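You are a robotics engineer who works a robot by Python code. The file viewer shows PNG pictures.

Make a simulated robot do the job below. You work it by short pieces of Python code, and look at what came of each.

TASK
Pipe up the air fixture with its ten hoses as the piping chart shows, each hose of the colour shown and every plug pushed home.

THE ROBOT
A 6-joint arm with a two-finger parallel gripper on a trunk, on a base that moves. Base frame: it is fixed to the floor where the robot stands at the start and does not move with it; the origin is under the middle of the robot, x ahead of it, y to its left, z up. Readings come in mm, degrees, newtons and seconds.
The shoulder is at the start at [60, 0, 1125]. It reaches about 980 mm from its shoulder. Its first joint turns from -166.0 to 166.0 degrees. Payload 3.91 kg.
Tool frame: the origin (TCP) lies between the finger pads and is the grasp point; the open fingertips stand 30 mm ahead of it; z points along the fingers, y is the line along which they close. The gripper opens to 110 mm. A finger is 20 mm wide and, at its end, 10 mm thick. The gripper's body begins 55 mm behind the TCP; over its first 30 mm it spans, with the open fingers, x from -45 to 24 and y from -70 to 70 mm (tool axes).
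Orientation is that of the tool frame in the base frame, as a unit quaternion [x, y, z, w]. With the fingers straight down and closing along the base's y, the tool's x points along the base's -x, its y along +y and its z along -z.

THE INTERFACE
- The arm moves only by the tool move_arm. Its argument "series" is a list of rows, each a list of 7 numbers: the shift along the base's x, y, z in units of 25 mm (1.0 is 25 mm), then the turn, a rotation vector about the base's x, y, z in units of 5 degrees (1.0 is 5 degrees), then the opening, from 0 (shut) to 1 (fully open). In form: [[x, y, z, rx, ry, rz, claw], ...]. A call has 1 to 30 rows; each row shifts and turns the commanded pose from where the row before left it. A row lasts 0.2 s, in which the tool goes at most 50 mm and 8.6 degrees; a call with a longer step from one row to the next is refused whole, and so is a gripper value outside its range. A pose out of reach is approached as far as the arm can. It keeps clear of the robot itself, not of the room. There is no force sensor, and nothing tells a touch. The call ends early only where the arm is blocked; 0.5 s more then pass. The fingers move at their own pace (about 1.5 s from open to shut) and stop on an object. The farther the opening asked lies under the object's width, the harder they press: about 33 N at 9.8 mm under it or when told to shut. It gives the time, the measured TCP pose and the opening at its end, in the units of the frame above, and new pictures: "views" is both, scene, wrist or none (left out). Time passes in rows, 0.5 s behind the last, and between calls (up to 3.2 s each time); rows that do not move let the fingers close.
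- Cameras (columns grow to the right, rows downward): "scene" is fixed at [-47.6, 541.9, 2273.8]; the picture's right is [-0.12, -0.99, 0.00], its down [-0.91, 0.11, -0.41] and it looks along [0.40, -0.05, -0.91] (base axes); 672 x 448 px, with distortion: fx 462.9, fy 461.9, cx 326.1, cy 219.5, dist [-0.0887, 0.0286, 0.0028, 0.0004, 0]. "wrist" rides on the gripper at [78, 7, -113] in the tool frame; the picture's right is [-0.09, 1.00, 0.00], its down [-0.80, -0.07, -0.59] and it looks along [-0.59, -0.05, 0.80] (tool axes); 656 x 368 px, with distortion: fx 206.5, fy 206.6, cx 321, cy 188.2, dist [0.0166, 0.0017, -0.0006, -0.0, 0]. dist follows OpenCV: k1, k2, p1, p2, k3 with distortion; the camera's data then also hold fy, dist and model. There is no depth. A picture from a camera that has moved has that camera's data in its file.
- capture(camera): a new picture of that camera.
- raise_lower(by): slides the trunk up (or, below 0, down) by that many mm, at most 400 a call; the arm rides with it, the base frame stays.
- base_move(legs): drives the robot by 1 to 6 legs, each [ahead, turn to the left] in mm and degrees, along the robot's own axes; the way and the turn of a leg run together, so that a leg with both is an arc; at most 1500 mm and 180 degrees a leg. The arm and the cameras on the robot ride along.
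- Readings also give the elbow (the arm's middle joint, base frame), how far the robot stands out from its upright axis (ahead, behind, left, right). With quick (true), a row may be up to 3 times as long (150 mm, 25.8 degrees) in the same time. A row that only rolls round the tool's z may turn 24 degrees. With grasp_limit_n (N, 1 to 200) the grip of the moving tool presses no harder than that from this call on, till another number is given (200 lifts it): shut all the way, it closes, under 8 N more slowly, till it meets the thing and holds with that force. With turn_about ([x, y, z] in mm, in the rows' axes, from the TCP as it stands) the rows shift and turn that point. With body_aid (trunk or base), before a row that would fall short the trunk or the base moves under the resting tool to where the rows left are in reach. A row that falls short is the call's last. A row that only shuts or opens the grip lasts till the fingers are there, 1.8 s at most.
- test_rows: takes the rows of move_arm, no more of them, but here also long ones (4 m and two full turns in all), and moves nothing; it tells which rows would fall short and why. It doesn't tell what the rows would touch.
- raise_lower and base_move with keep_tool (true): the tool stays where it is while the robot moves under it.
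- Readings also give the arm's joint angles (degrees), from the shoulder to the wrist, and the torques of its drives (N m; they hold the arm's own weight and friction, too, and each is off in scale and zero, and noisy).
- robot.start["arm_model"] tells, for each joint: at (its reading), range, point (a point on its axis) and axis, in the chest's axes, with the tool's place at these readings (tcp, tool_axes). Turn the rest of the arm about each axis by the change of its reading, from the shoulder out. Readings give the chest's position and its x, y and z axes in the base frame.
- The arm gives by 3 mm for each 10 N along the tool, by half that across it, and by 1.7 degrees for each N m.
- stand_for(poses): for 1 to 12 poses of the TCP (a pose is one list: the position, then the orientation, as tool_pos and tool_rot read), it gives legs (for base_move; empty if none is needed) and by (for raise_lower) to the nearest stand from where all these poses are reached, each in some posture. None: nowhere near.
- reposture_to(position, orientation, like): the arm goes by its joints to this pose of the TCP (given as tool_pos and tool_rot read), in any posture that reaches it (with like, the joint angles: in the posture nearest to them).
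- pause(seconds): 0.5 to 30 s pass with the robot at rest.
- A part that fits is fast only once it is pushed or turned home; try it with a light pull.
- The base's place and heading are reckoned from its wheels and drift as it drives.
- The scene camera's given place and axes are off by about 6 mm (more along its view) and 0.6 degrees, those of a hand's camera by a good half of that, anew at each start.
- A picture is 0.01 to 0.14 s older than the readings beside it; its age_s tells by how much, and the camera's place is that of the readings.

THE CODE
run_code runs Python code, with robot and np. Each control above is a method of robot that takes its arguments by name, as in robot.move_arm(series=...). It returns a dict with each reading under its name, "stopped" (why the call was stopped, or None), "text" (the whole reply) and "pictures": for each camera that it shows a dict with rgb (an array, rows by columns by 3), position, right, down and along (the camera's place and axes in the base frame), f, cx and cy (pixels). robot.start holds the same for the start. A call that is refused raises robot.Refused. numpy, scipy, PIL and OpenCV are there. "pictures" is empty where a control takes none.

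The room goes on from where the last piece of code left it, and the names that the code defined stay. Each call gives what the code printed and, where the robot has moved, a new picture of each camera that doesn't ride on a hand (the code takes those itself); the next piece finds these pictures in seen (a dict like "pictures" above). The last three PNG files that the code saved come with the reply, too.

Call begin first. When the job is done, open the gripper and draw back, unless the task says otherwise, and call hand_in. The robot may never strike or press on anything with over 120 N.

Request:
begin()

```text
The code runs in /workdir/runs/start0.
time: 0.0
tool_pos: [311.3, -295.7, 1189.7]
tool_rot: [0.0, 1.0, 0.0, 0.0]
width: 110.1
joint angles: [49.7, 0.3, 0.0, 116.2, 0.0, 63.5, -49.7]
joint torques: [-0.92, -9.79, -0.39, -7.53, -0.1, -0.12, 0.09]
elbow: [86.0, -31.1, 1521.9]
trunk travel left (down, up): [-550.0, 60.0]
robot x, y, heading: [-3.7, -2.5, 0.2]
stands out: [367.0, 260.0, 263.0, 366.0]
chest position: [0.6, 0.5, 1124.9]
chest axes: [[1.0, 0.0001, 0.0], [-0.0001, 1.0, 0.0], [0.0, 0.0, 1.0]]
at 0 s; pictures: scene
```

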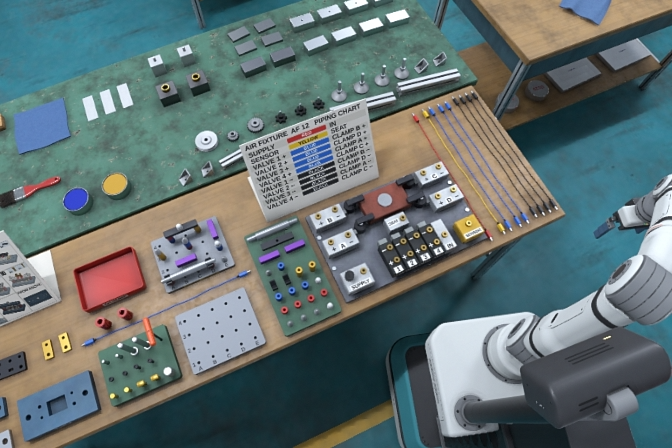

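```python
import cv2, pprint
from PIL import Image
s=robot.start
for k,v in s.items():
    if k!='pictures': print(k, ':', v)
for c,p in s['pictures'].items():
    print(c,{k:v for k,v in p.items() if k!='rgb'})
im=s['pictures']['scene']['rgb']
def save(im,name): Image.fromarray(im).save(name)
def zoom(im,x0,y0,x1,y1,k,name):
    save(cv2.resize(im[y0:y1,x0:x1],None,fx=k,fy=k,interpolation=cv2.INTER_CUBIC),name)
zoom(im,230,80,580,320,4,'z.png')
w=robot.capture(camera='wrist')
print(w.keys())
print({k:v for k,v in w['pictures']['wrist'].items() if k!='rgb'})
save(w['pictures']['wrist']['rgb'],'w.png')
```

```text
stopped : None
text : time: 0.0
tool_pos: [311.3, -295.7, 1189.7]
tool_rot: [0.0, 1.0, 0.0, 0.0]
width: 110.1
joint angles: [49.7, 0.3, 0.0, 116.2, 0.0, 63.5, -49.7]
joint torques: [-0.92, -9.79, -0.39, -7.53, -0.1, -0.12, 0.09]
elbow: [86.0, -31.1, 1521.9]
trunk travel left (down, up): [-550.0, 60.0]
robot x, y, heading: [-3.7, -2.5, 0.2]
stands out: [367.0, 260.0, 263.0, 366.0]
chest position: [0.6, 0.5, 1124.9]
chest axes: [[1.0, 0.0001, 0.0], [-0.0001, 1.0, 0.0], [0.0, 0.0, 1.0]]
time : 0.0
tool_pos : [311.3, -295.7, 1189.7]
tool_rot : [0.0, 1.0, 0.0, 0.0]
width : 110.1
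joint angles : [49.7, 0.3, 0.0, 116.2, 0.0, 63.5, -49.7]
joint torques : [-0.92, -9.79, -0.39, -7.53, -0.1, -0.12, 0.09]
elbow : [86.0, -31.1, 1521.9]
trunk travel left (down, up) : [-550.0, 60.0]
robot x, y, heading : [-3.7, -2.5, 0.2]
stands out : [367.0, 260.0, 263.0, 366.0]
chest position : [0.6, 0.5, 1124.9]
chest axes : [[1.0, 0.0001, 0.0], [-0.0001, 1.0, 0.0], [0.0, 0.0, 1.0]]
arm_model : {'at': [49.69, 0.33, 0.0, 116.17, 0.0, 63.5, -49.69], 'range': [[-164.0, 164.0], [-84.0, 118.0], [0.0, 0.0], [2.0, 147.0], [-164.0, 164.0], [-115.0, 115.0], [-172.0, 172.0]], 'point': [[60.0, 0.0, -159.8], [60.0, 0.0, 0.2], [60.4, -0.5, 120.2], [85.9, -30.6, 399.9], [165.4, -124.3, 380.9], [311.0, -296.0, 268.6], [311.0, -296.0, 198.6]], 'axis': [[0.0, 0.0, -1.0], [0.7626, 0.6469, 0.0], [0.0, 0.0, 0.0], [0.7626, 0.6469, 0.0], [0.5789, -0.6824, -0.4463], [0.7626, 0.6469, 0.0], [-0.0001, 0.0, -1.0]], 'slides': [False, False, False, False, False, False, False], 'tcp': [311.0, -295.9, 63.6], 'tool_axes': [[-1.0, 0.0, 0.0001], [0.0, 1.0, 0.0], [-0.0001, 0.0, -1.0]]}
scene {'position': array([ -47.6,  541.9, 2273.8]), 'right': array([-0.1168, -0.9932,  0.    ]), 'down': array([-0.9071,  0.1066, -0.4072]), 'along': array([ 0.4044, -0.0475, -0.9133]), 'f': 462.9, 'cx': 326.1, 'cy': 219.5, 'fy': 461.9, 'dist': array([-0.0887,  0.0286,  0.0028,  0.0004,  0.    ]), 'model': 'radial', 'age_s': 0.065}
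wrist {'position': array([ 233. , -288.7, 1301. ]), 'right': array([ 0.089 ,  0.996 , -0.0011]), 'down': array([ 0.8014, -0.071 ,  0.5939]), 'along': array([ 0.5915, -0.0537, -0.8045]), 'f': 206.5, 'cx': 321.0, 'cy': 188.2, 'fy': 206.6, 'dist': array([ 0.0166,  0.0017, -0.0006, -0.    ,  0.    ]), 'model': 'radial', 'age_s': 0.032}
dict_keys(['stopped', 'text', 'taken', 'pictures'])
{'position': array([ 233. , -288.7, 1301. ]), 'right': array([ 0.089 ,  0.996 , -0.0011]), 'down': array([ 0.8014, -0.071 ,  0.5939]), 'along': array([ 0.5915, -0.0537, -0.8045]), 'f': 206.5, 'cx': 321.0, 'cy': 188.2, 'fy': 206.6, 'dist': array([ 0.0166,  0.0017, -0.0006, -0.    ,  0.    ]), 'model': 'radial', 'age_s': 0.032}
at 0 s; pictures: z.png, w.png
```

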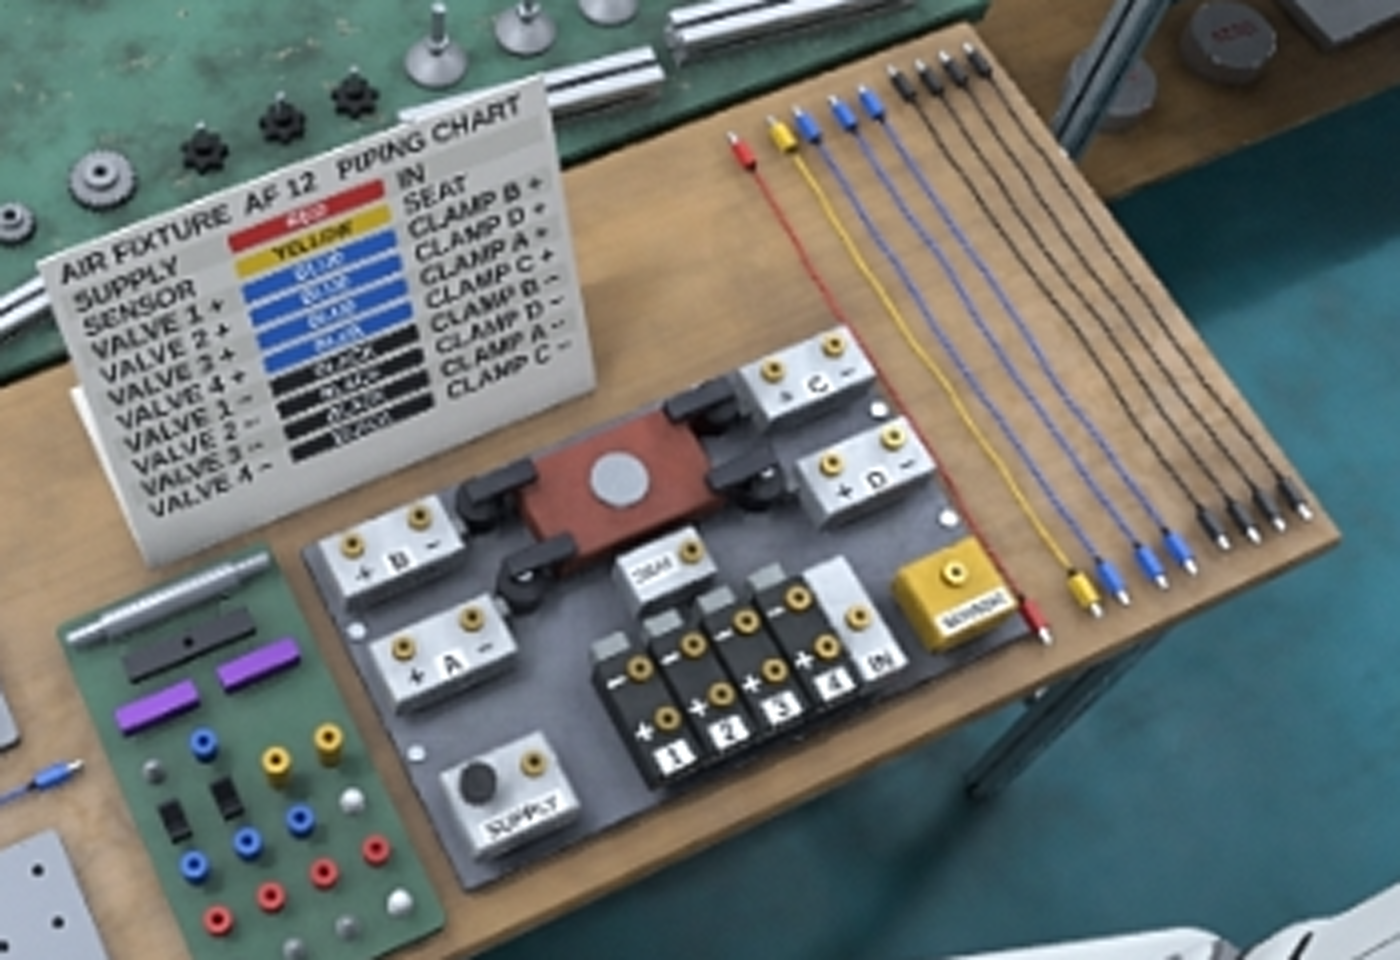

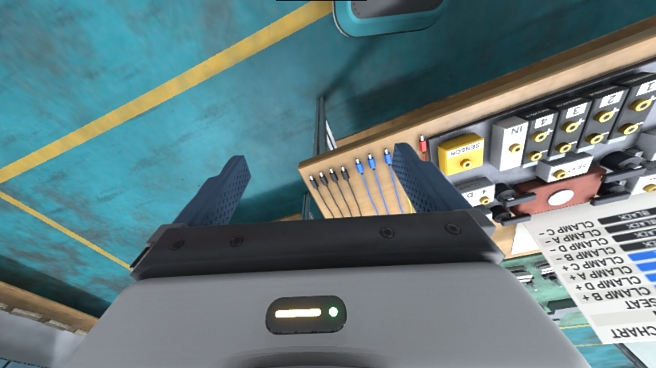

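```python
from scipy.spatial.transform import Rotation as Rot
np.set_printoptions(precision=2,suppress=True,linewidth=160)
def Kmat(p): return np.array([[p['f'],0,p['cx']],[0,p['fy'],p['cy']],[0,0,1.]])
def Rc(p): return np.array([p['right'],p['down'],p['along']]).T
def ray(p,u,v):
    n=cv2.undistortPoints(np.array([[[u,v]]],float),Kmat(p),np.array(p['dist'],float))[0,0]
    d=Rc(p)@np.array([n[0],n[1],1]); return np.array(p['position'],float),d/np.linalg.norm(d)
def onz(p,u,v,z):
    o,d=ray(p,u,v); return o+d*(z-o[2])/d[2]
def proj(p,X):
    X=np.atleast_2d(np.array(X,float))
    Xc=(X-p['position'])@Rc(p)
    return cv2.projectPoints(Xc,np.zeros(3),np.zeros(3),Kmat(p),np.array(p['dist'],float))[0][:,0]
def tri(obs):
    A=np.zeros((3,3));b=np.zeros(3)
    for p,u,v in obs:
        o,d=ray(p,u,v);M=np.eye(3)-np.outer(d,d);A+=M;b+=M@o
    X=np.linalg.solve(A,b)
    return X,[np.round(proj(p,X)[0]-[u,v],1).tolist() for p,u,v in obs]
S0=s['pictures']['scene'];W0=w['pictures']['wrist']
print('corner',tri([(S0,565,215),(W0,299,163)]))
print('sensor',tri([(S0,469,223),(W0,466,163)]))
print('disc',tri([(S0,385,199.7),(W0,560,197)]))
zoom(im,0,200,340,448,4,'z.png')
```

```text
corner (array([ 512.8 , -376.28,  809.36]), [[-0.5, 2.1], [-0.6, 2.7]])
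sensor (array([491.73,   9.  , 898.68]), [[-0.1, 0.9], [-0.3, 1.3]])
disc (array([611.14, 267.16, 895.3 ]), [[-0.0, 0.2], [-0.1, 0.2]])
at 0 s; pictures: z.png
```

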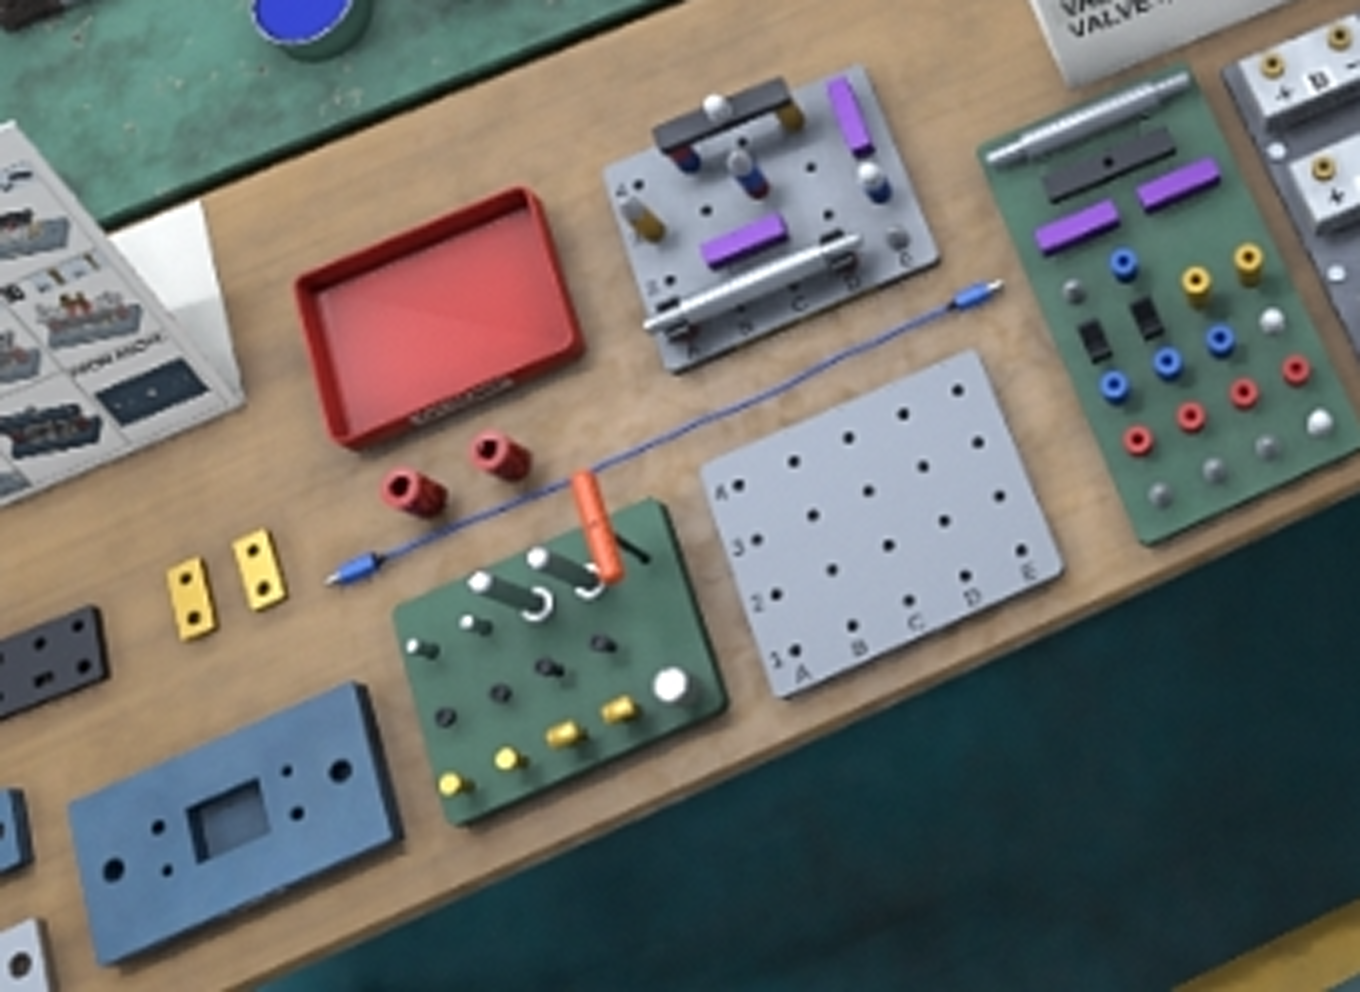

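```python
def Z(u,v): return 230+(u+.5)/4-.5,80+(v+.5)/4-.5
for n,(u,v),z in [('corner near',(1340,540),850),('corner far',(965,25),850),('edge',(500,950),850),('red near',(1035,620),856),('red far',(742,152),856),('blk4 near',(1293,497),856),('blk4 far',(978,62),856),
  ('plate NL',(465,890),860),('plate FL',(305,548),860),('chart BL',(150,565),850),('chart BR',(595,388),850),('supply',(533,762),900),('sensor',(955,572),900),('B+',(351,545),900),('C-',(834,346),900),('1+',(667,718),900),('1-',(640,668),900),('4+',(827,647),900),('IN',(858,617),900)]:
    print(n,onz(S0,*Z(u,v),z))
for u,v in [(357/4,200+570/4),(975/4,200+296/4)]: print(onz(S0,u,v,856))
print(tri([(S0,*Z(1035,620)),(W0,423.5,146)]),tri([(S0,*Z(1293,497)),(W0,314,182)]),tri([(S0,*Z(1178,550)),(W0,360,168)]))
zoom(W0['rgb'],280,40,656,340,4,'z.png')
```

```text
corner near [ 506.17 -354.38  850.  ]
corner far [1091.65 -166.88  850.  ]
edge [244.41 418.99 850.  ]
red near [462.44 -63.64 856.  ]
red far [958.56  87.1  856.  ]
blk4 near [ 548.54 -322.07  856.  ]
blk4 far [1040.53 -164.79  856.  ]
plate NL [292.02 440.26 860.  ]
plate FL [596.86 534.51 860.  ]
chart BL [601.08 665.75 850.  ]
chart BR [726.   265.66 850.  ]
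supply [376.39 377.29 900.  ]
sensor [495.76  10.24 900.  ]
B+ [576.91 497.2  900.  ]
C- [716.64  62.89 900.  ]
1+ [399.67 267.47 900.  ]
1- [443.53 281.37 900.  ]
4+ [443.57 129.22 900.  ]
IN [466.11  98.63 900.  ]
[ 254.98 1239.13  856.  ]
[421.28 751.94 856.  ]
(array([464.98, -67.05, 847.71]), [[0.0, 0.1], [-0.0, 0.2]]) (array([ 559.2 , -338.36,  827.8 ]), [[-0.1, 0.3], [-0.1, 0.4]]) (array([ 517.22, -213.19,  839.11]), [[-0.0, 0.1], [-0.0, 0.2]])
at 0 s; pictures: z.png
```

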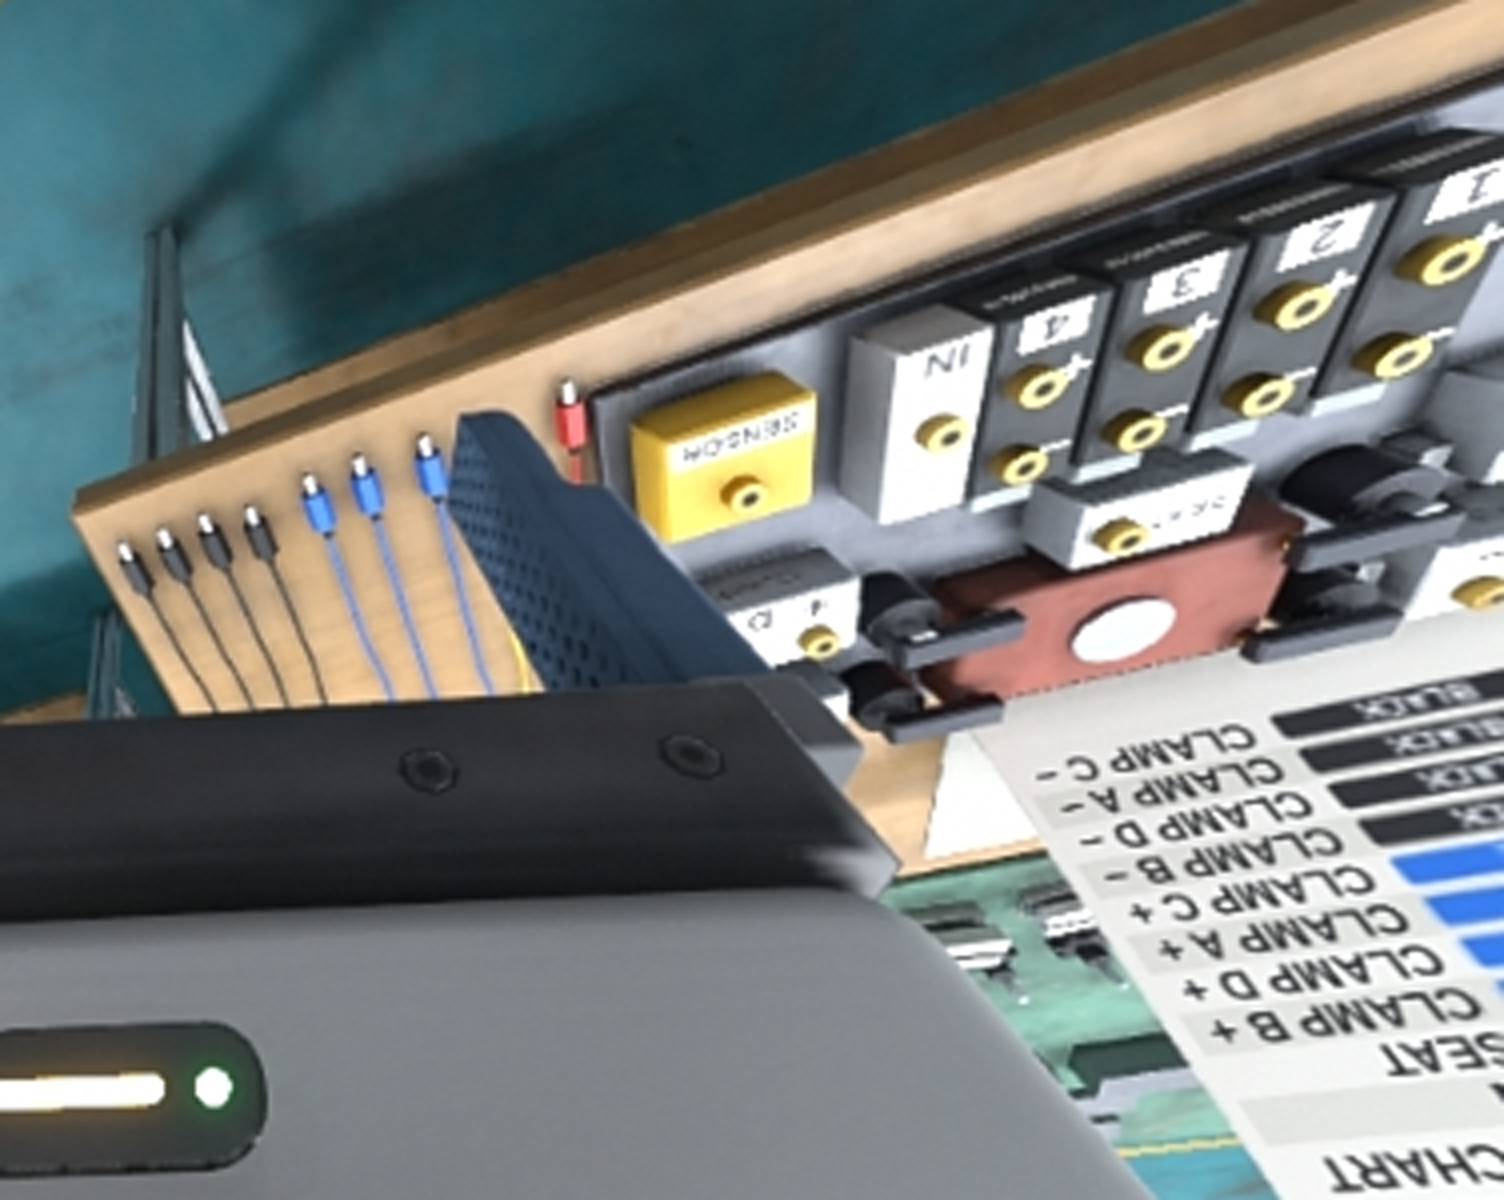

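```python
import pickle,os
ST={'last':s,'cmdp':np.array(s['tool_pos'],float),'cmdR':Rot.from_quat(s['tool_rot']),'claw':1.0}
def pose(r=None):
    r=r or ST['last']; return np.array(r['tool_pos'],float),Rot.from_quat(r['tool_rot'])
def toolR(yaw,tilt,roll=0):
    # yaw: heading h (deg); tilt>0: fingers point along h (camera low, behind); tilt<0: fingers point against h (camera high)
    return Rot.from_euler('z',yaw,degrees=True)*Rot.from_euler('y',-tilt,degrees=True)*Rot.from_quat([0,1,0,0])*Rot.from_euler('z',roll,degrees=True)
def rows_to(p0,R0,p1,R1,claw,step=30,rstep=6,nmin=1):
    dp=np.array(p1,float)-p0; rv=np.degrees((R1*R0.inv()).as_rotvec())
    n=int(max(nmin,np.ceil(np.linalg.norm(dp)/step),np.ceil(np.linalg.norm(rv)/rstep)))
    return [list(dp/n/25)+list(rv/n/5)+[claw] for i in range(n)]
def send(rows,views='none',**kw):
    for i in range(0,len(rows),30):
        ch=[[float(x) for x in r] for r in rows[i:i+30]]
        r=robot.move_arm(series=ch,views=(views if i+30>=len(rows) else 'none'),**kw)
        ST['last']=r
        if r['stopped']:
            print('STOPPED',r['text']); ST['cmdp'],ST['cmdR']=pose(r); raise RuntimeError('stopped')
        for q in ch:
            ST['cmdp']=ST['cmdp']+np.array(q[:3])*25; ST['cmdR']=Rot.from_rotvec(np.radians(np.array(q[3:6])*5))*ST['cmdR']; ST['claw']=q[6]
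    return r
def go(p=None,R=None,claw=None,step=30,rstep=6,nmin=1,views='none',v=True,**kw):
    p=ST['cmdp'] if p is None else np.array(p,float); R=ST['cmdR'] if R is None else R; claw=ST['claw'] if claw is None else claw
    r=send(rows_to(ST['cmdp'],ST['cmdR'],p,R,claw,step,rstep,nmin),views,**kw)
    if v: rep()
    return r
def rep():
    r=ST['last'];p,R=pose(r)
    print('t',r['time'],'p',p,'err',p-ST['cmdp'],'rerr',np.degrees((R*ST['cmdR'].inv()).as_rotvec()),'w',r['width'],'q',r['joint angles'],'chest',r['chest position'])
PICS={}
def cap(name,cam='wrist',k=2,show=True):
    r=robot.capture(camera=cam);p=r['pictures'][cam];p['tool']=pose();p['width']=ST['last']['width'];PICS[name]=p
    if show: save(cv2.resize(p['rgb'],None,fx=k,fy=k,interpolation=cv2.INTER_CUBIC),name+'.png')
    return p
r=go([400,-100,1150],toolR(18,-15)); print(r['text']); cap('a1')
go([420,180,1120],toolR(18,-15)); cap('a2')
go([370,380,1100],toolR(18,0)); cap('a3')
```

```text
t 2.0 p [ 399.4  -98.7 1149. ] err [-0.6  1.3 -1. ] rerr [-0.16 -0.13  0.02] w 110.1 q [11.7, 4.4, 0.0, 119.2, -8.0, 69.5, -26.0] chest [0.7, 0.6, 1124.9]
time: 2.0
tool_pos: [399.4, -98.7, 1149.0]
tool_rot: [-0.155, 0.979, -0.022, -0.128]
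width: 110.1
joint angles: [11.7, 4.4, 0.0, 119.2, -8.0, 69.5, -26.0]
joint torques: [-0.46, -10.05, -0.1, -6.63, -0.14, 0.1, 0.06]
elbow: [125.5, -12.6, 1521.8]
joints allow a turn about the tool's z of: [190.0, -140.0]
trunk travel left (down, up): [-550.0, 60.0]
robot x, y, heading: [-3.7, -2.5, 0.2]
stands out: [501.0, 260.0, 263.0, 263.0]
chest position: [0.7, 0.6, 1124.9]
chest axes: [[1.0, 0.0001, -0.0001], [-0.0001, 1.0, -0.0001], [0.0001, 0.0001, 1.0]]
t 4.5 p [ 420.7  178.2 1117.3] err [ 0.7 -1.8 -2.7] rerr [-0.16 -0.26 -0.11] w 110.1 q [-25.5, 14.1, 0.0, 112.2, 1.9, 68.5, 6.7] chest [0.7, 0.4, 1124.9]
t 6.5 p [ 368.7  379.5 1097.6] err [-1.3 -0.5 -2.4] rerr [ 0.1   0.13 -0.05] w 110.1 q [-50.8, 19.4, 0.0, 106.6, 0.2, 54.0, 32.7] chest [0.8, 0.3, 1125.0]
at 6 s; pictures: scene, a1.png, a2.png, a3.png
```

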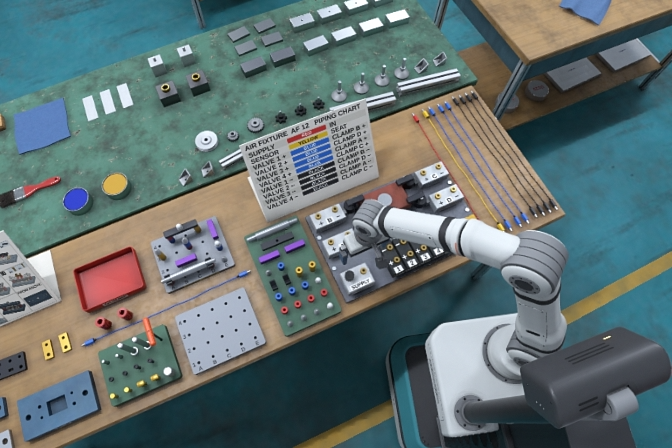

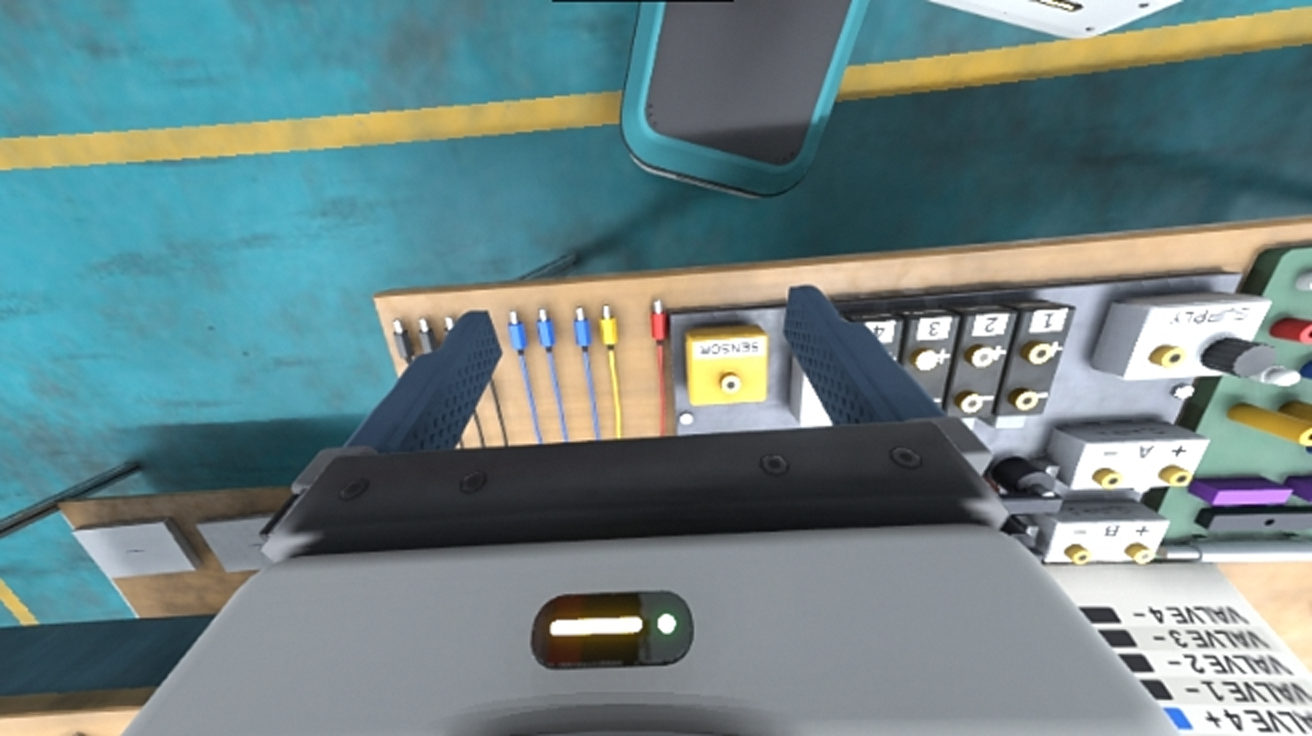

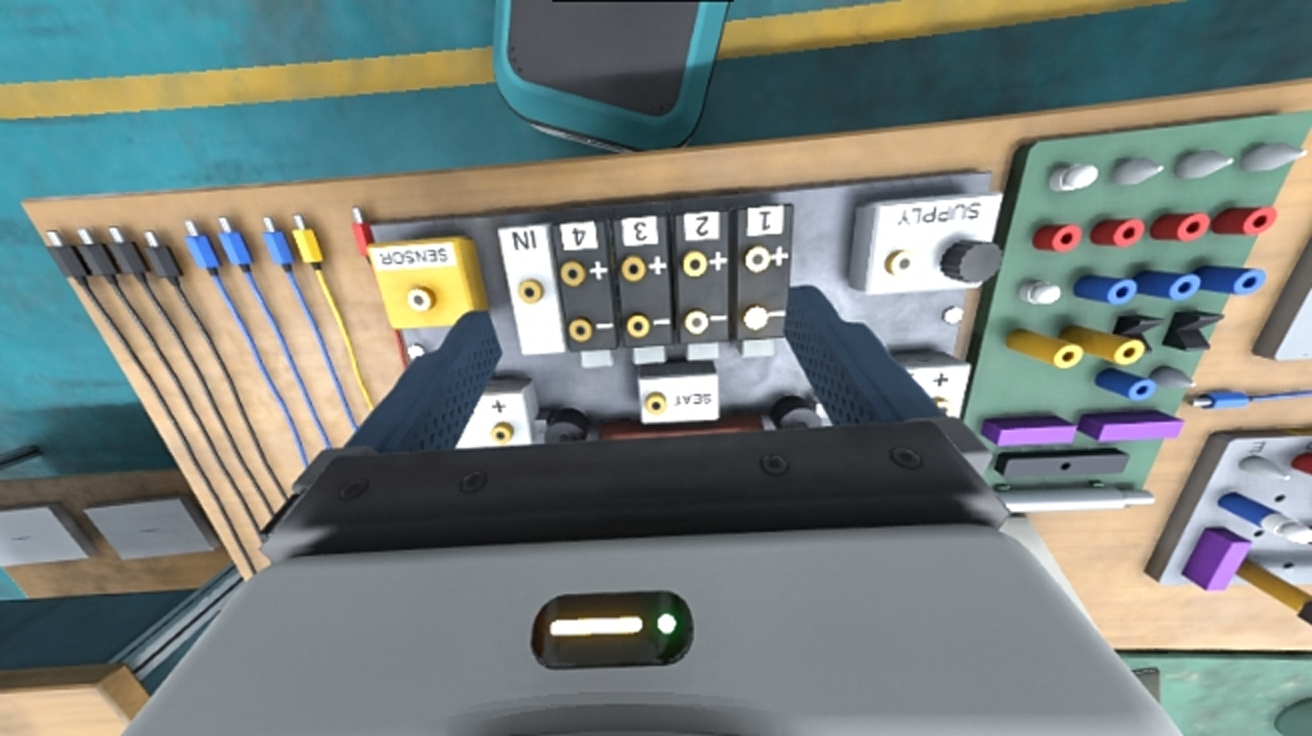

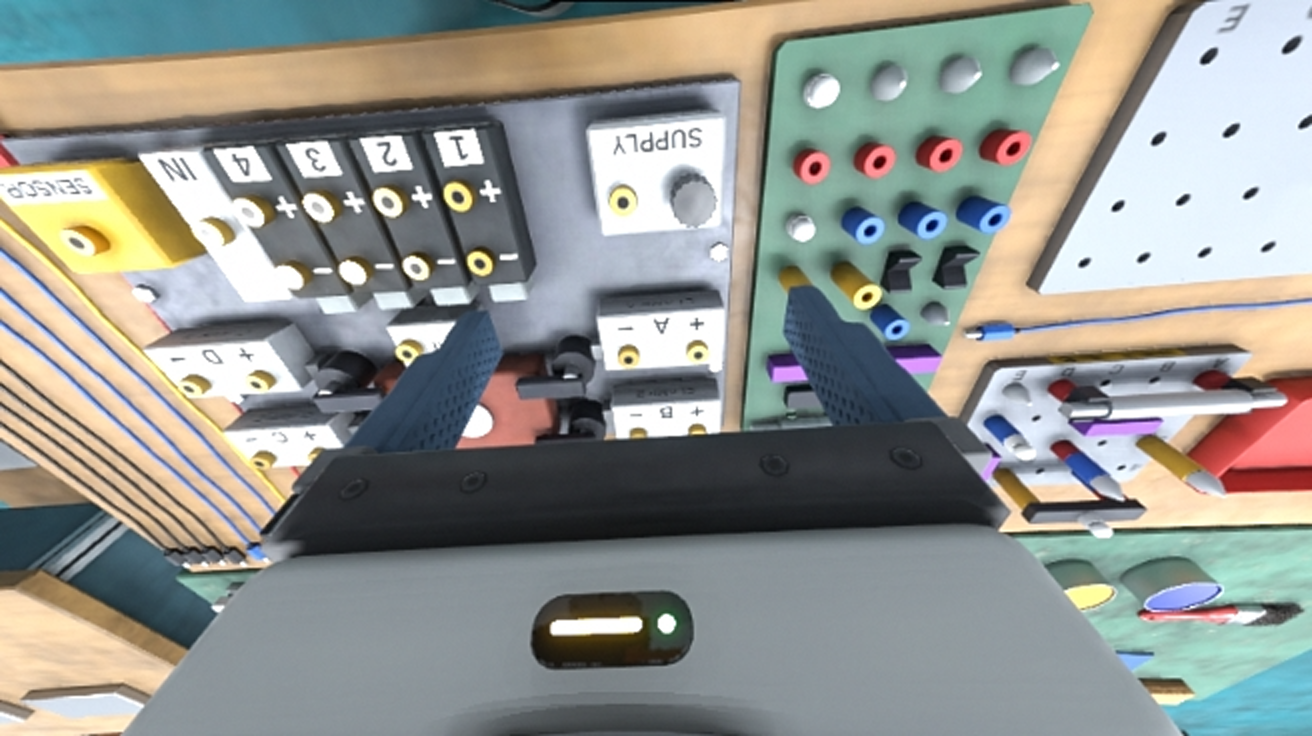

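```python
BF={'yaw':18.0,'o':np.zeros(3)}
def B(u,v,z): return Rot.from_euler('z',BF['yaw'],degrees=True).apply([u,v,z])+BF['o']
def Bi(X): return Rot.from_euler('z',-BF['yaw'],degrees=True).apply(np.array(X,float)-BF['o'])
def TR(yaw,tilt,roll=0): return toolR(yaw+BF['yaw'],tilt,roll)
views=[(520,250,1030,0,-20),(620,250,1030,0,-10),(680,230,1030,0,-20),(660,80,1030,0,-20),(540,80,1020,0,-20),(470,70,1010,0,20),(480,-90,1010,0,20),(560,-120,1020,0,-20),(680,-130,1020,0,-15),
       (600,-120,1020,60,10),(520,0,1020,70,0),(580,150,1030,80,0),(580,200,1030,0,0),(560,220,1030,-70,0),(520,50,1020,-70,0),(600,-100,1020,-60,0)]
for i,(u,v,z,yw,tl) in enumerate(views):
    go(B(u,v,z),TR(yw,tl)); cap('s%d'%i,show=False)
def sheet(names,name,cols=2,k=1):
    ims=[PICS[n]['rgb'] for n in names]
    while len(ims)%cols: ims.append(ims[0]*0)
    m=np.vstack([np.hstack(ims[i:i+cols]) for i in range(0,len(ims),cols)])
    save(cv2.resize(m,None,fx=k,fy=k,interpolation=cv2.INTER_CUBIC),name)
sheet(['s%d'%i for i in range(8)],'m1.png');sheet(['s%d'%i for i in range(8,16)],'m2.png')
```

```text
t 7.8 p [ 417.   399.1 1028.2] err [-0.3   0.65 -1.8 ] rerr [ 0.01  0.05 -0.02] w 110.1 q [-44.8, 38.7, 0.0, 88.5, 9.4, 71.1, 22.3] chest [0.5, 0.4, 1125.0]
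t 9.1 p [ 510.6  428.6 1029.2] err [-1.8  -0.75 -0.8 ] rerr [-0.05  0.1   0.13] w 110.1 q [-42.3, 45.9, 0.0, 72.9, 4.3, 70.5, 22.4] chest [0.6, 0.4, 1125.0]
t 10.2 p [ 574.   429.8 1027.8] err [-1.64  0.93 -2.2 ] rerr [-0.08  0.17  0.24] w 110.1 q [-37.8, 61.6, 0.0, 43.6, 6.6, 93.9, 19.0] chest [0.1, 0.4, 1125.0]
t 11.9 p [ 602.6  280.4 1027.6] err [-0.38  0.36 -2.4 ] rerr [-0.08  0.17  0.24] w 110.1 q [-26.4, 50.4, 0.0, 65.8, 2.8, 83.8, 7.5] chest [0.8, 0.5, 1124.9]
t 13.4 p [ 489.   242.2 1018.4] err [ 0.15 -0.75 -1.6 ] rerr [-0.07  0.06  0.24] w 110.1 q [-28.1, 35.1, 0.0, 96.7, 3.6, 68.0, 8.1] chest [1.0, 0.6, 1124.9]
t 15.3 p [ 425.6  211.  1008.1] err [ 0.23 -0.81 -1.9 ] rerr [0.07 0.19 0.01] w 110.1 q [-32.2, 14.6, 0.0, 135.5, -23.9, 11.4, 36.8] chest [0.8, 0.5, 1124.9]
t 17.0 p [ 484.9   63.  1009.7] err [ 0.58  0.27 -0.3 ] rerr [0.16 0.32 0.03] w 110.1 q [-6.4, 15.1, 0.0, 134.3, 20.5, 12.0, -31.1] chest [0.6, 0.6, 1124.9]
t 18.8 p [ 571.    60.2 1017.6] err [ 1.33  1.28 -2.4 ] rerr [-0.1   0.17  0.13] w 110.1 q [-8.1, 37.7, 0.0, 92.0, -3.7, 70.2, -8.2] chest [0.9, 0.6, 1125.0]
t 20.2 p [ 688.9   87.8 1018.6] err [ 2.01  1.31 -1.4 ] rerr [-0.12  0.45  0.1 ] w 110.1 q [-8.7, 52.0, 0.0, 63.5, -2.5, 79.7, -8.5] chest [0.5, 0.5, 1125.0]
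t 22.7 p [ 608.7   71.3 1018.9] err [ 0.98  0.02 -1.1 ] rerr [ 0.09 -0.26 -0.  ] w 110.1 q [-3.9, 32.1, 0.0, 100.7, 13.8, 45.1, -83.8] chest [1.0, 0.4, 1124.9]
t 24.4 p [ 495.2  161.4 1017.5] err [ 0.65  0.71 -2.5 ] rerr [ 0.   -0.    0.22] w 110.1 q [-20.2, 23.4, 0.0, 115.8, 0.1, 40.8, -67.9] chest [0.6, 0.6, 1124.9]
t 26.1 p [ 504.5  323.5 1028.2] err [-0.76  1.61 -1.8 ] rerr [0.   0.   0.11] w 110.1 q [-36.0, 31.9, 0.0, 98.5, -0.1, 49.7, -61.9] chest [0.6, 0.4, 1125.0]
t 29.3 p [ 490.8  370.1 1028.4] err [ 0.99  0.66 -1.6 ] rerr [-0.11 -0.02 -0.05] w 110.1 q [-40.7, 34.0, 0.0, 94.8, 0.0, 51.2, 22.9] chest [0.7, 0.5, 1124.9]
t 32.1 p [ 465.   384.8 1029. ] err [ 0.39  2.52 -1.  ] rerr [-0.21  0.1   0.15] w 110.1 q [-43.5, 33.0, 0.0, 96.4, -0.1, 50.7, 95.5] chest [0.7, 0.5, 1124.9]
t 33.7 p [ 479.8  209.1 1015.6] err [ 0.7   0.86 -4.4 ] rerr [0.05 0.1  0.2 ] w 110.1 q [-26.5, 23.9, 0.0, 114.9, 0.2, 41.3, 78.2] chest [0.8, 0.8, 1124.9]
t 35.5 p [ 602.1   93.2 1017.3] err [ 0.56  2.9  -2.7 ] rerr [0.   0.   0.06] w 110.1 q [-9.7, 32.8, 0.0, 99.0, 0.0, 48.1, 51.6] chest [0.4, 0.6, 1125.0]
at 35 s; pictures: scene, m1.png, m2.png
```

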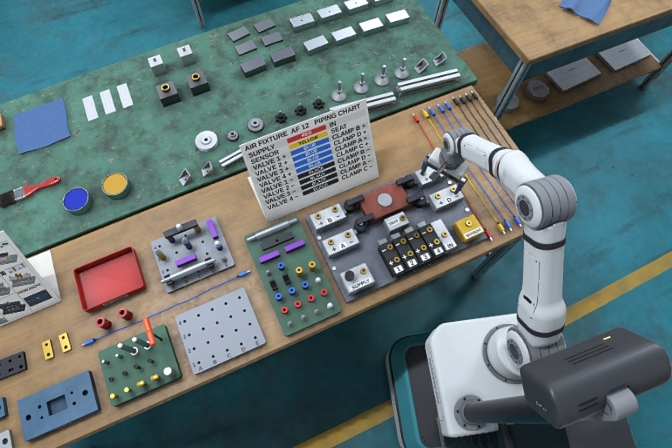

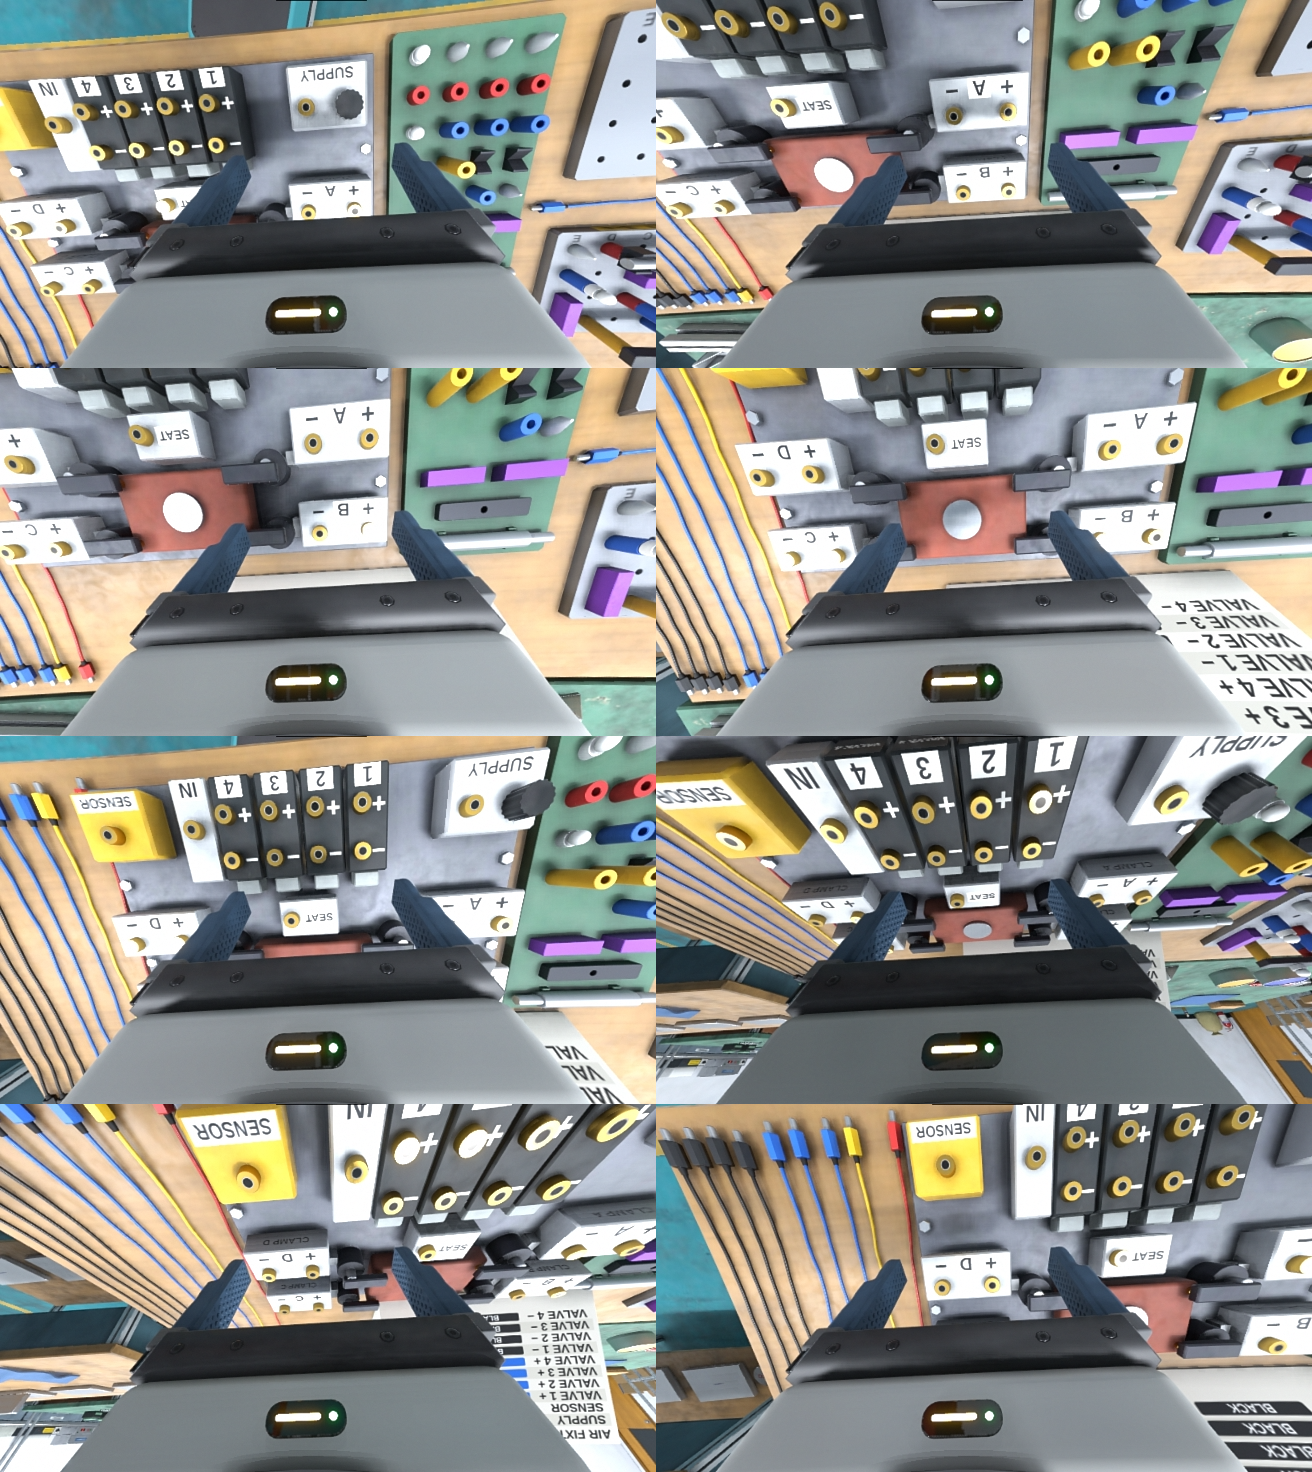

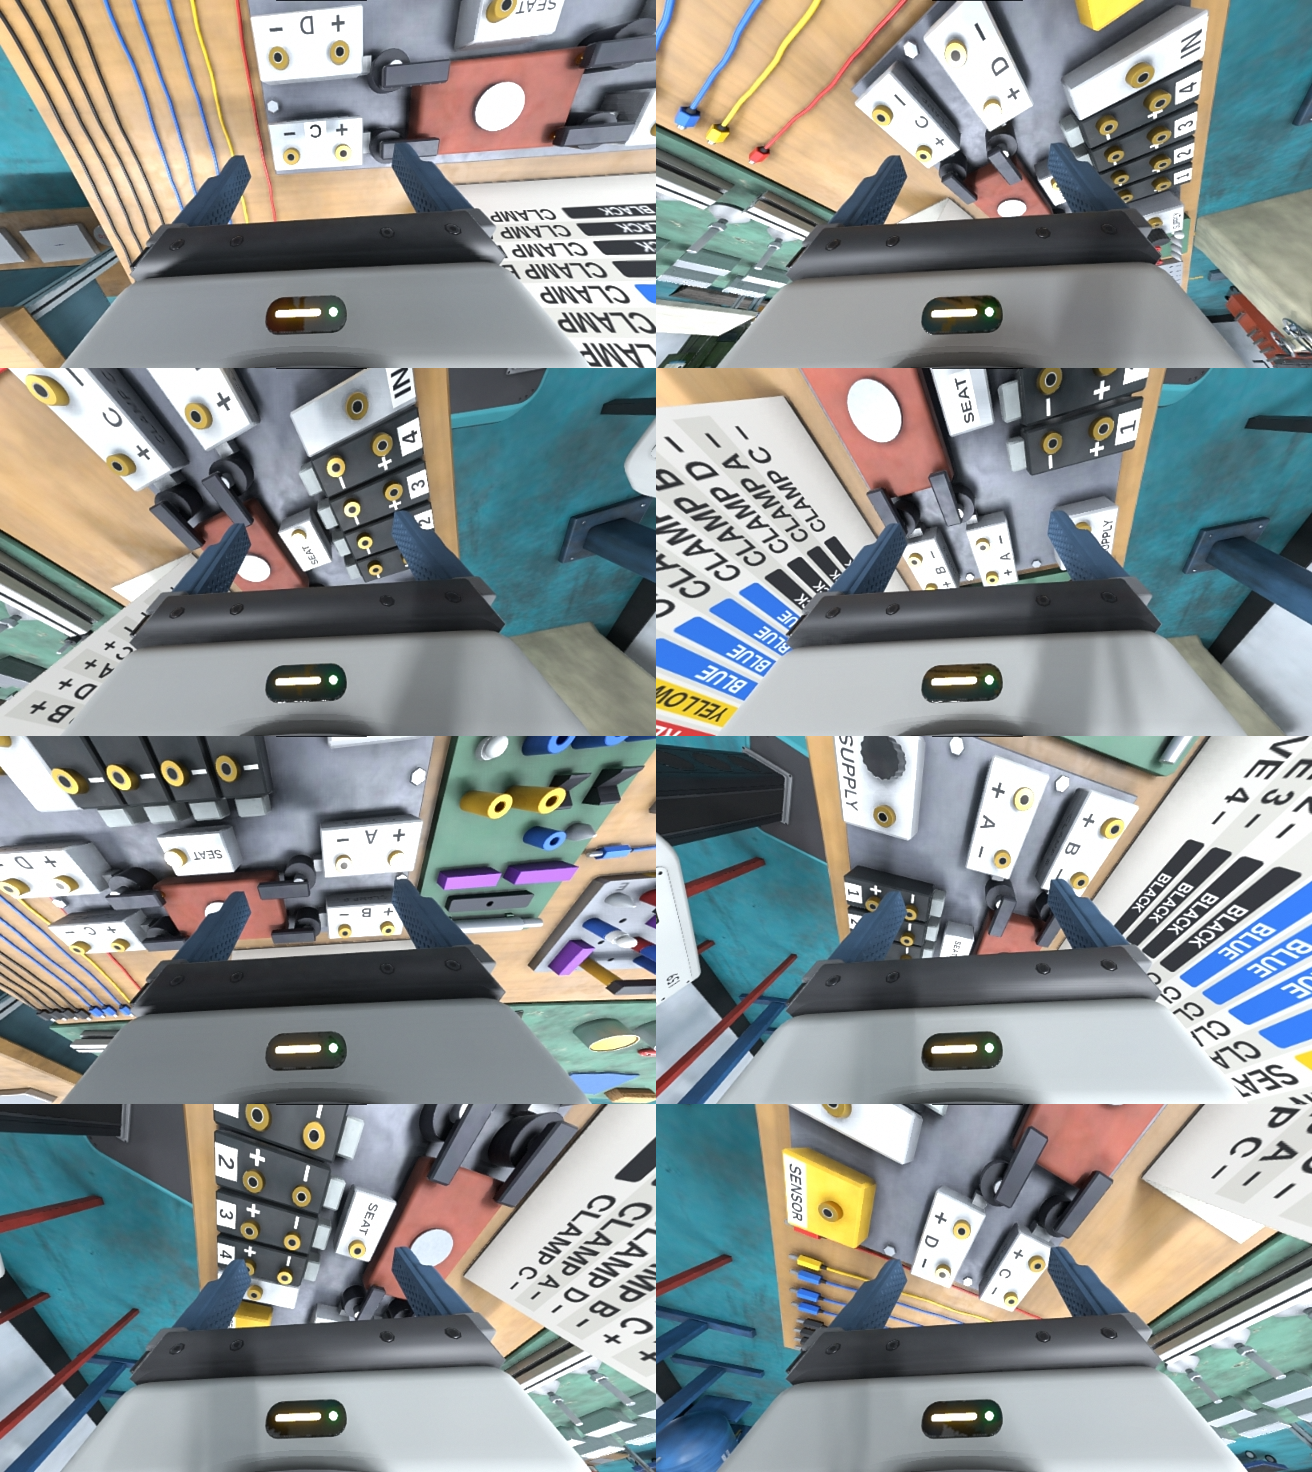

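```python
man={'s4':{'SENSOR':(111,99),'IN':(193,93),'4+':(223,77),'3+':(268,74),'2+':(315,70),'1+':(362,66),'4-':(232,124),'3-':(275,121),'2-':(318,118),'1-':(362,114),'SUPPLY':(472,68),'SEAT':(291,183),'D-':(139,208),'A+':(501,187)},
's7':{'SENSOR':(289,60),'IN':(380,52),'4+':(420,33),'3+':(472,28),'2+':(528,21),'1+':(588,14),'4-':(416,86),'3-':(465,82),'2-':(517,78),'1-':(571,72),'SEAT':(466,154),'D-':(287,183),'D+':(335,181),'B-':(621,243)},
's0':{'SUPPLY':(306,107),'A-':(309,212),'A+':(355,210),'D-':(22,231),'D+':(66,227),'C-':(51,290),'C+':(90,287)},
's3':{'D-':(105,110),'D+':(158,106),'A-':(456,82),'A+':(517,75),'C-':(138,191),'C+':(185,188),'B-':(444,171),'B+':(499,168),'SEAT':(279,75)},
's8':{'D-':(278,57),'D+':(339,51),'C-':(291,156),'C+':(343,153)},
's1':{'A-':(299,116),'A+':(353,111),'B-':(307,192),'B+':(352,190)},
's13':{'B+':(456,93),'B-':(424,146),'A+':(367,63),'A-':(346,124),'SUPPLY':(228,80)}}
names=['SUPPLY','IN','SENSOR','SEAT']+[a+b for a in '1234ABCD' for b in '+-']
PORT={}
for n in names:
    X,e=tri([(PICS[k],*m[n]) for k,m in man.items() if n in m]);PORT[n]=X;print(n,Bi(X),e)
# camera in tool frame per picture
for k in ['s0','s5','s10','s14']:
    p=PICS[k];tp,tR=p['tool'];print(tR.inv().apply(p['position']-tp),np.degrees((tR.inv()*Rot.from_matrix(Rc(p))).as_rotvec()),p['age_s'])
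def rect(p,C,half=14,res=0.25,ax=None):
    g=np.arange(-half,half+1e-6,res);a,b=np.meshgrid(g,g)
    e1,e2=ax if ax is not None else (B(0,-1,0)-BF['o'],B(-1,0,0)-BF['o'])
    X=C+a.reshape(-1,1)*e1+b.reshape(-1,1)*e2
    uv=proj(p,X).astype(np.float32).reshape(len(g),len(g),2)
    return cv2.remap(p['rgb'],uv[...,0],uv[...,1],cv2.INTER_CUBIC)
rowsim=[]
for i in range(16):
    p=PICS['s%d'%i];rowsim.append(np.hstack([rect(p,PORT[n],14,.4) for n in names]))
save(np.vstack(rowsim),'z.png')
```

```text
SUPPLY [461.65 235.55 907.66] [[0.1, -0.2], [0.8, -0.7], [0.9, 1.4]]
IN [460.45 -56.44 911.81] [[0.0, 0.1], [-0.0, -0.1]]
SENSOR [ 459.2  -148.33  910.57] [[-0.2, -0.3], [0.1, 0.4]]
SEAT [568.2   37.62 912.72] [[0.8, 0.8], [-0.4, -0.7], [-0.6, -0.3]]
1+ [451.65 123.78 915.9 ] [[0.0, 0.6], [0.3, -0.7]]
1- [496.78 122.91 915.42] [[0.1, 0.6], [0.1, -0.7]]
2+ [450.29  76.46 914.17] [[0.1, 0.3], [0.1, -0.4]]
2- [496.79  75.64 915.01] [[0.1, 0.5], [0.1, -0.6]]
3+ [449.96  27.84 914.39] [[0.1, 0.5], [0.1, -0.6]]
3- [495.58  27.97 913.31] [[0.0, 0.1], [-0.0, -0.1]]
4+ [448.83 -19.46 914.29] [[0.2, 0.5], [0.0, -0.5]]
4- [494.83 -20.26 913.62] [[-0.0, -0.0], [-0.0, 0.0]]
A+ [591.77 286.56 908.38] [[2.6, 0.2], [0.7, -0.9], [-2.7, 0.6], [-0.7, -0.3], [1.0, 0.9]]
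A- [591.3  226.32 910.22] [[0.8, 0.4], [-0.7, -0.8], [-0.4, -0.7], [0.9, 0.3]]
B+ [689.58 285.13 910.45] [[-0.6, -0.4], [0.7, -0.3], [0.5, 0.8]]
B- [689.12 224.6  911.28] [[-2.0, -1.6], [1.4, 0.2], [0.0, 0.8], [-0.3, 0.7]]
C+ [ 686.8  -106.74  910.63] [[3.7, -0.3], [-3.9, -0.1], [0.8, -0.6]]
C- [ 686.6  -167.52  910.58] [[2.3, -0.7], [-2.8, -0.1], [0.7, 0.4]]
D+ [ 588.71 -107.58  909.7 ] [[1.1, -1.3], [-0.5, -0.1], [-0.8, 0.4], [-0.5, 1.8]]
D- [ 588.36 -166.98  909.57] [[-3.2, 1.3], [0.3, -0.2], [0.0, -1.4], [2.2, -0.1], [0.9, 1.7]]
[  77.29    6.84 -113.05] [-27.56 -30.17  91.5 ] 0.029
[  77.16    6.94 -111.49] [-27.63 -30.05  91.6 ] 0.049
[  78.65    6.76 -111.5 ] [-27.65 -30.19  91.56] 0.043
[  79.17    7.58 -113.86] [-27.63 -30.13  91.54] 0.022
at 35 s; pictures: z.png
```

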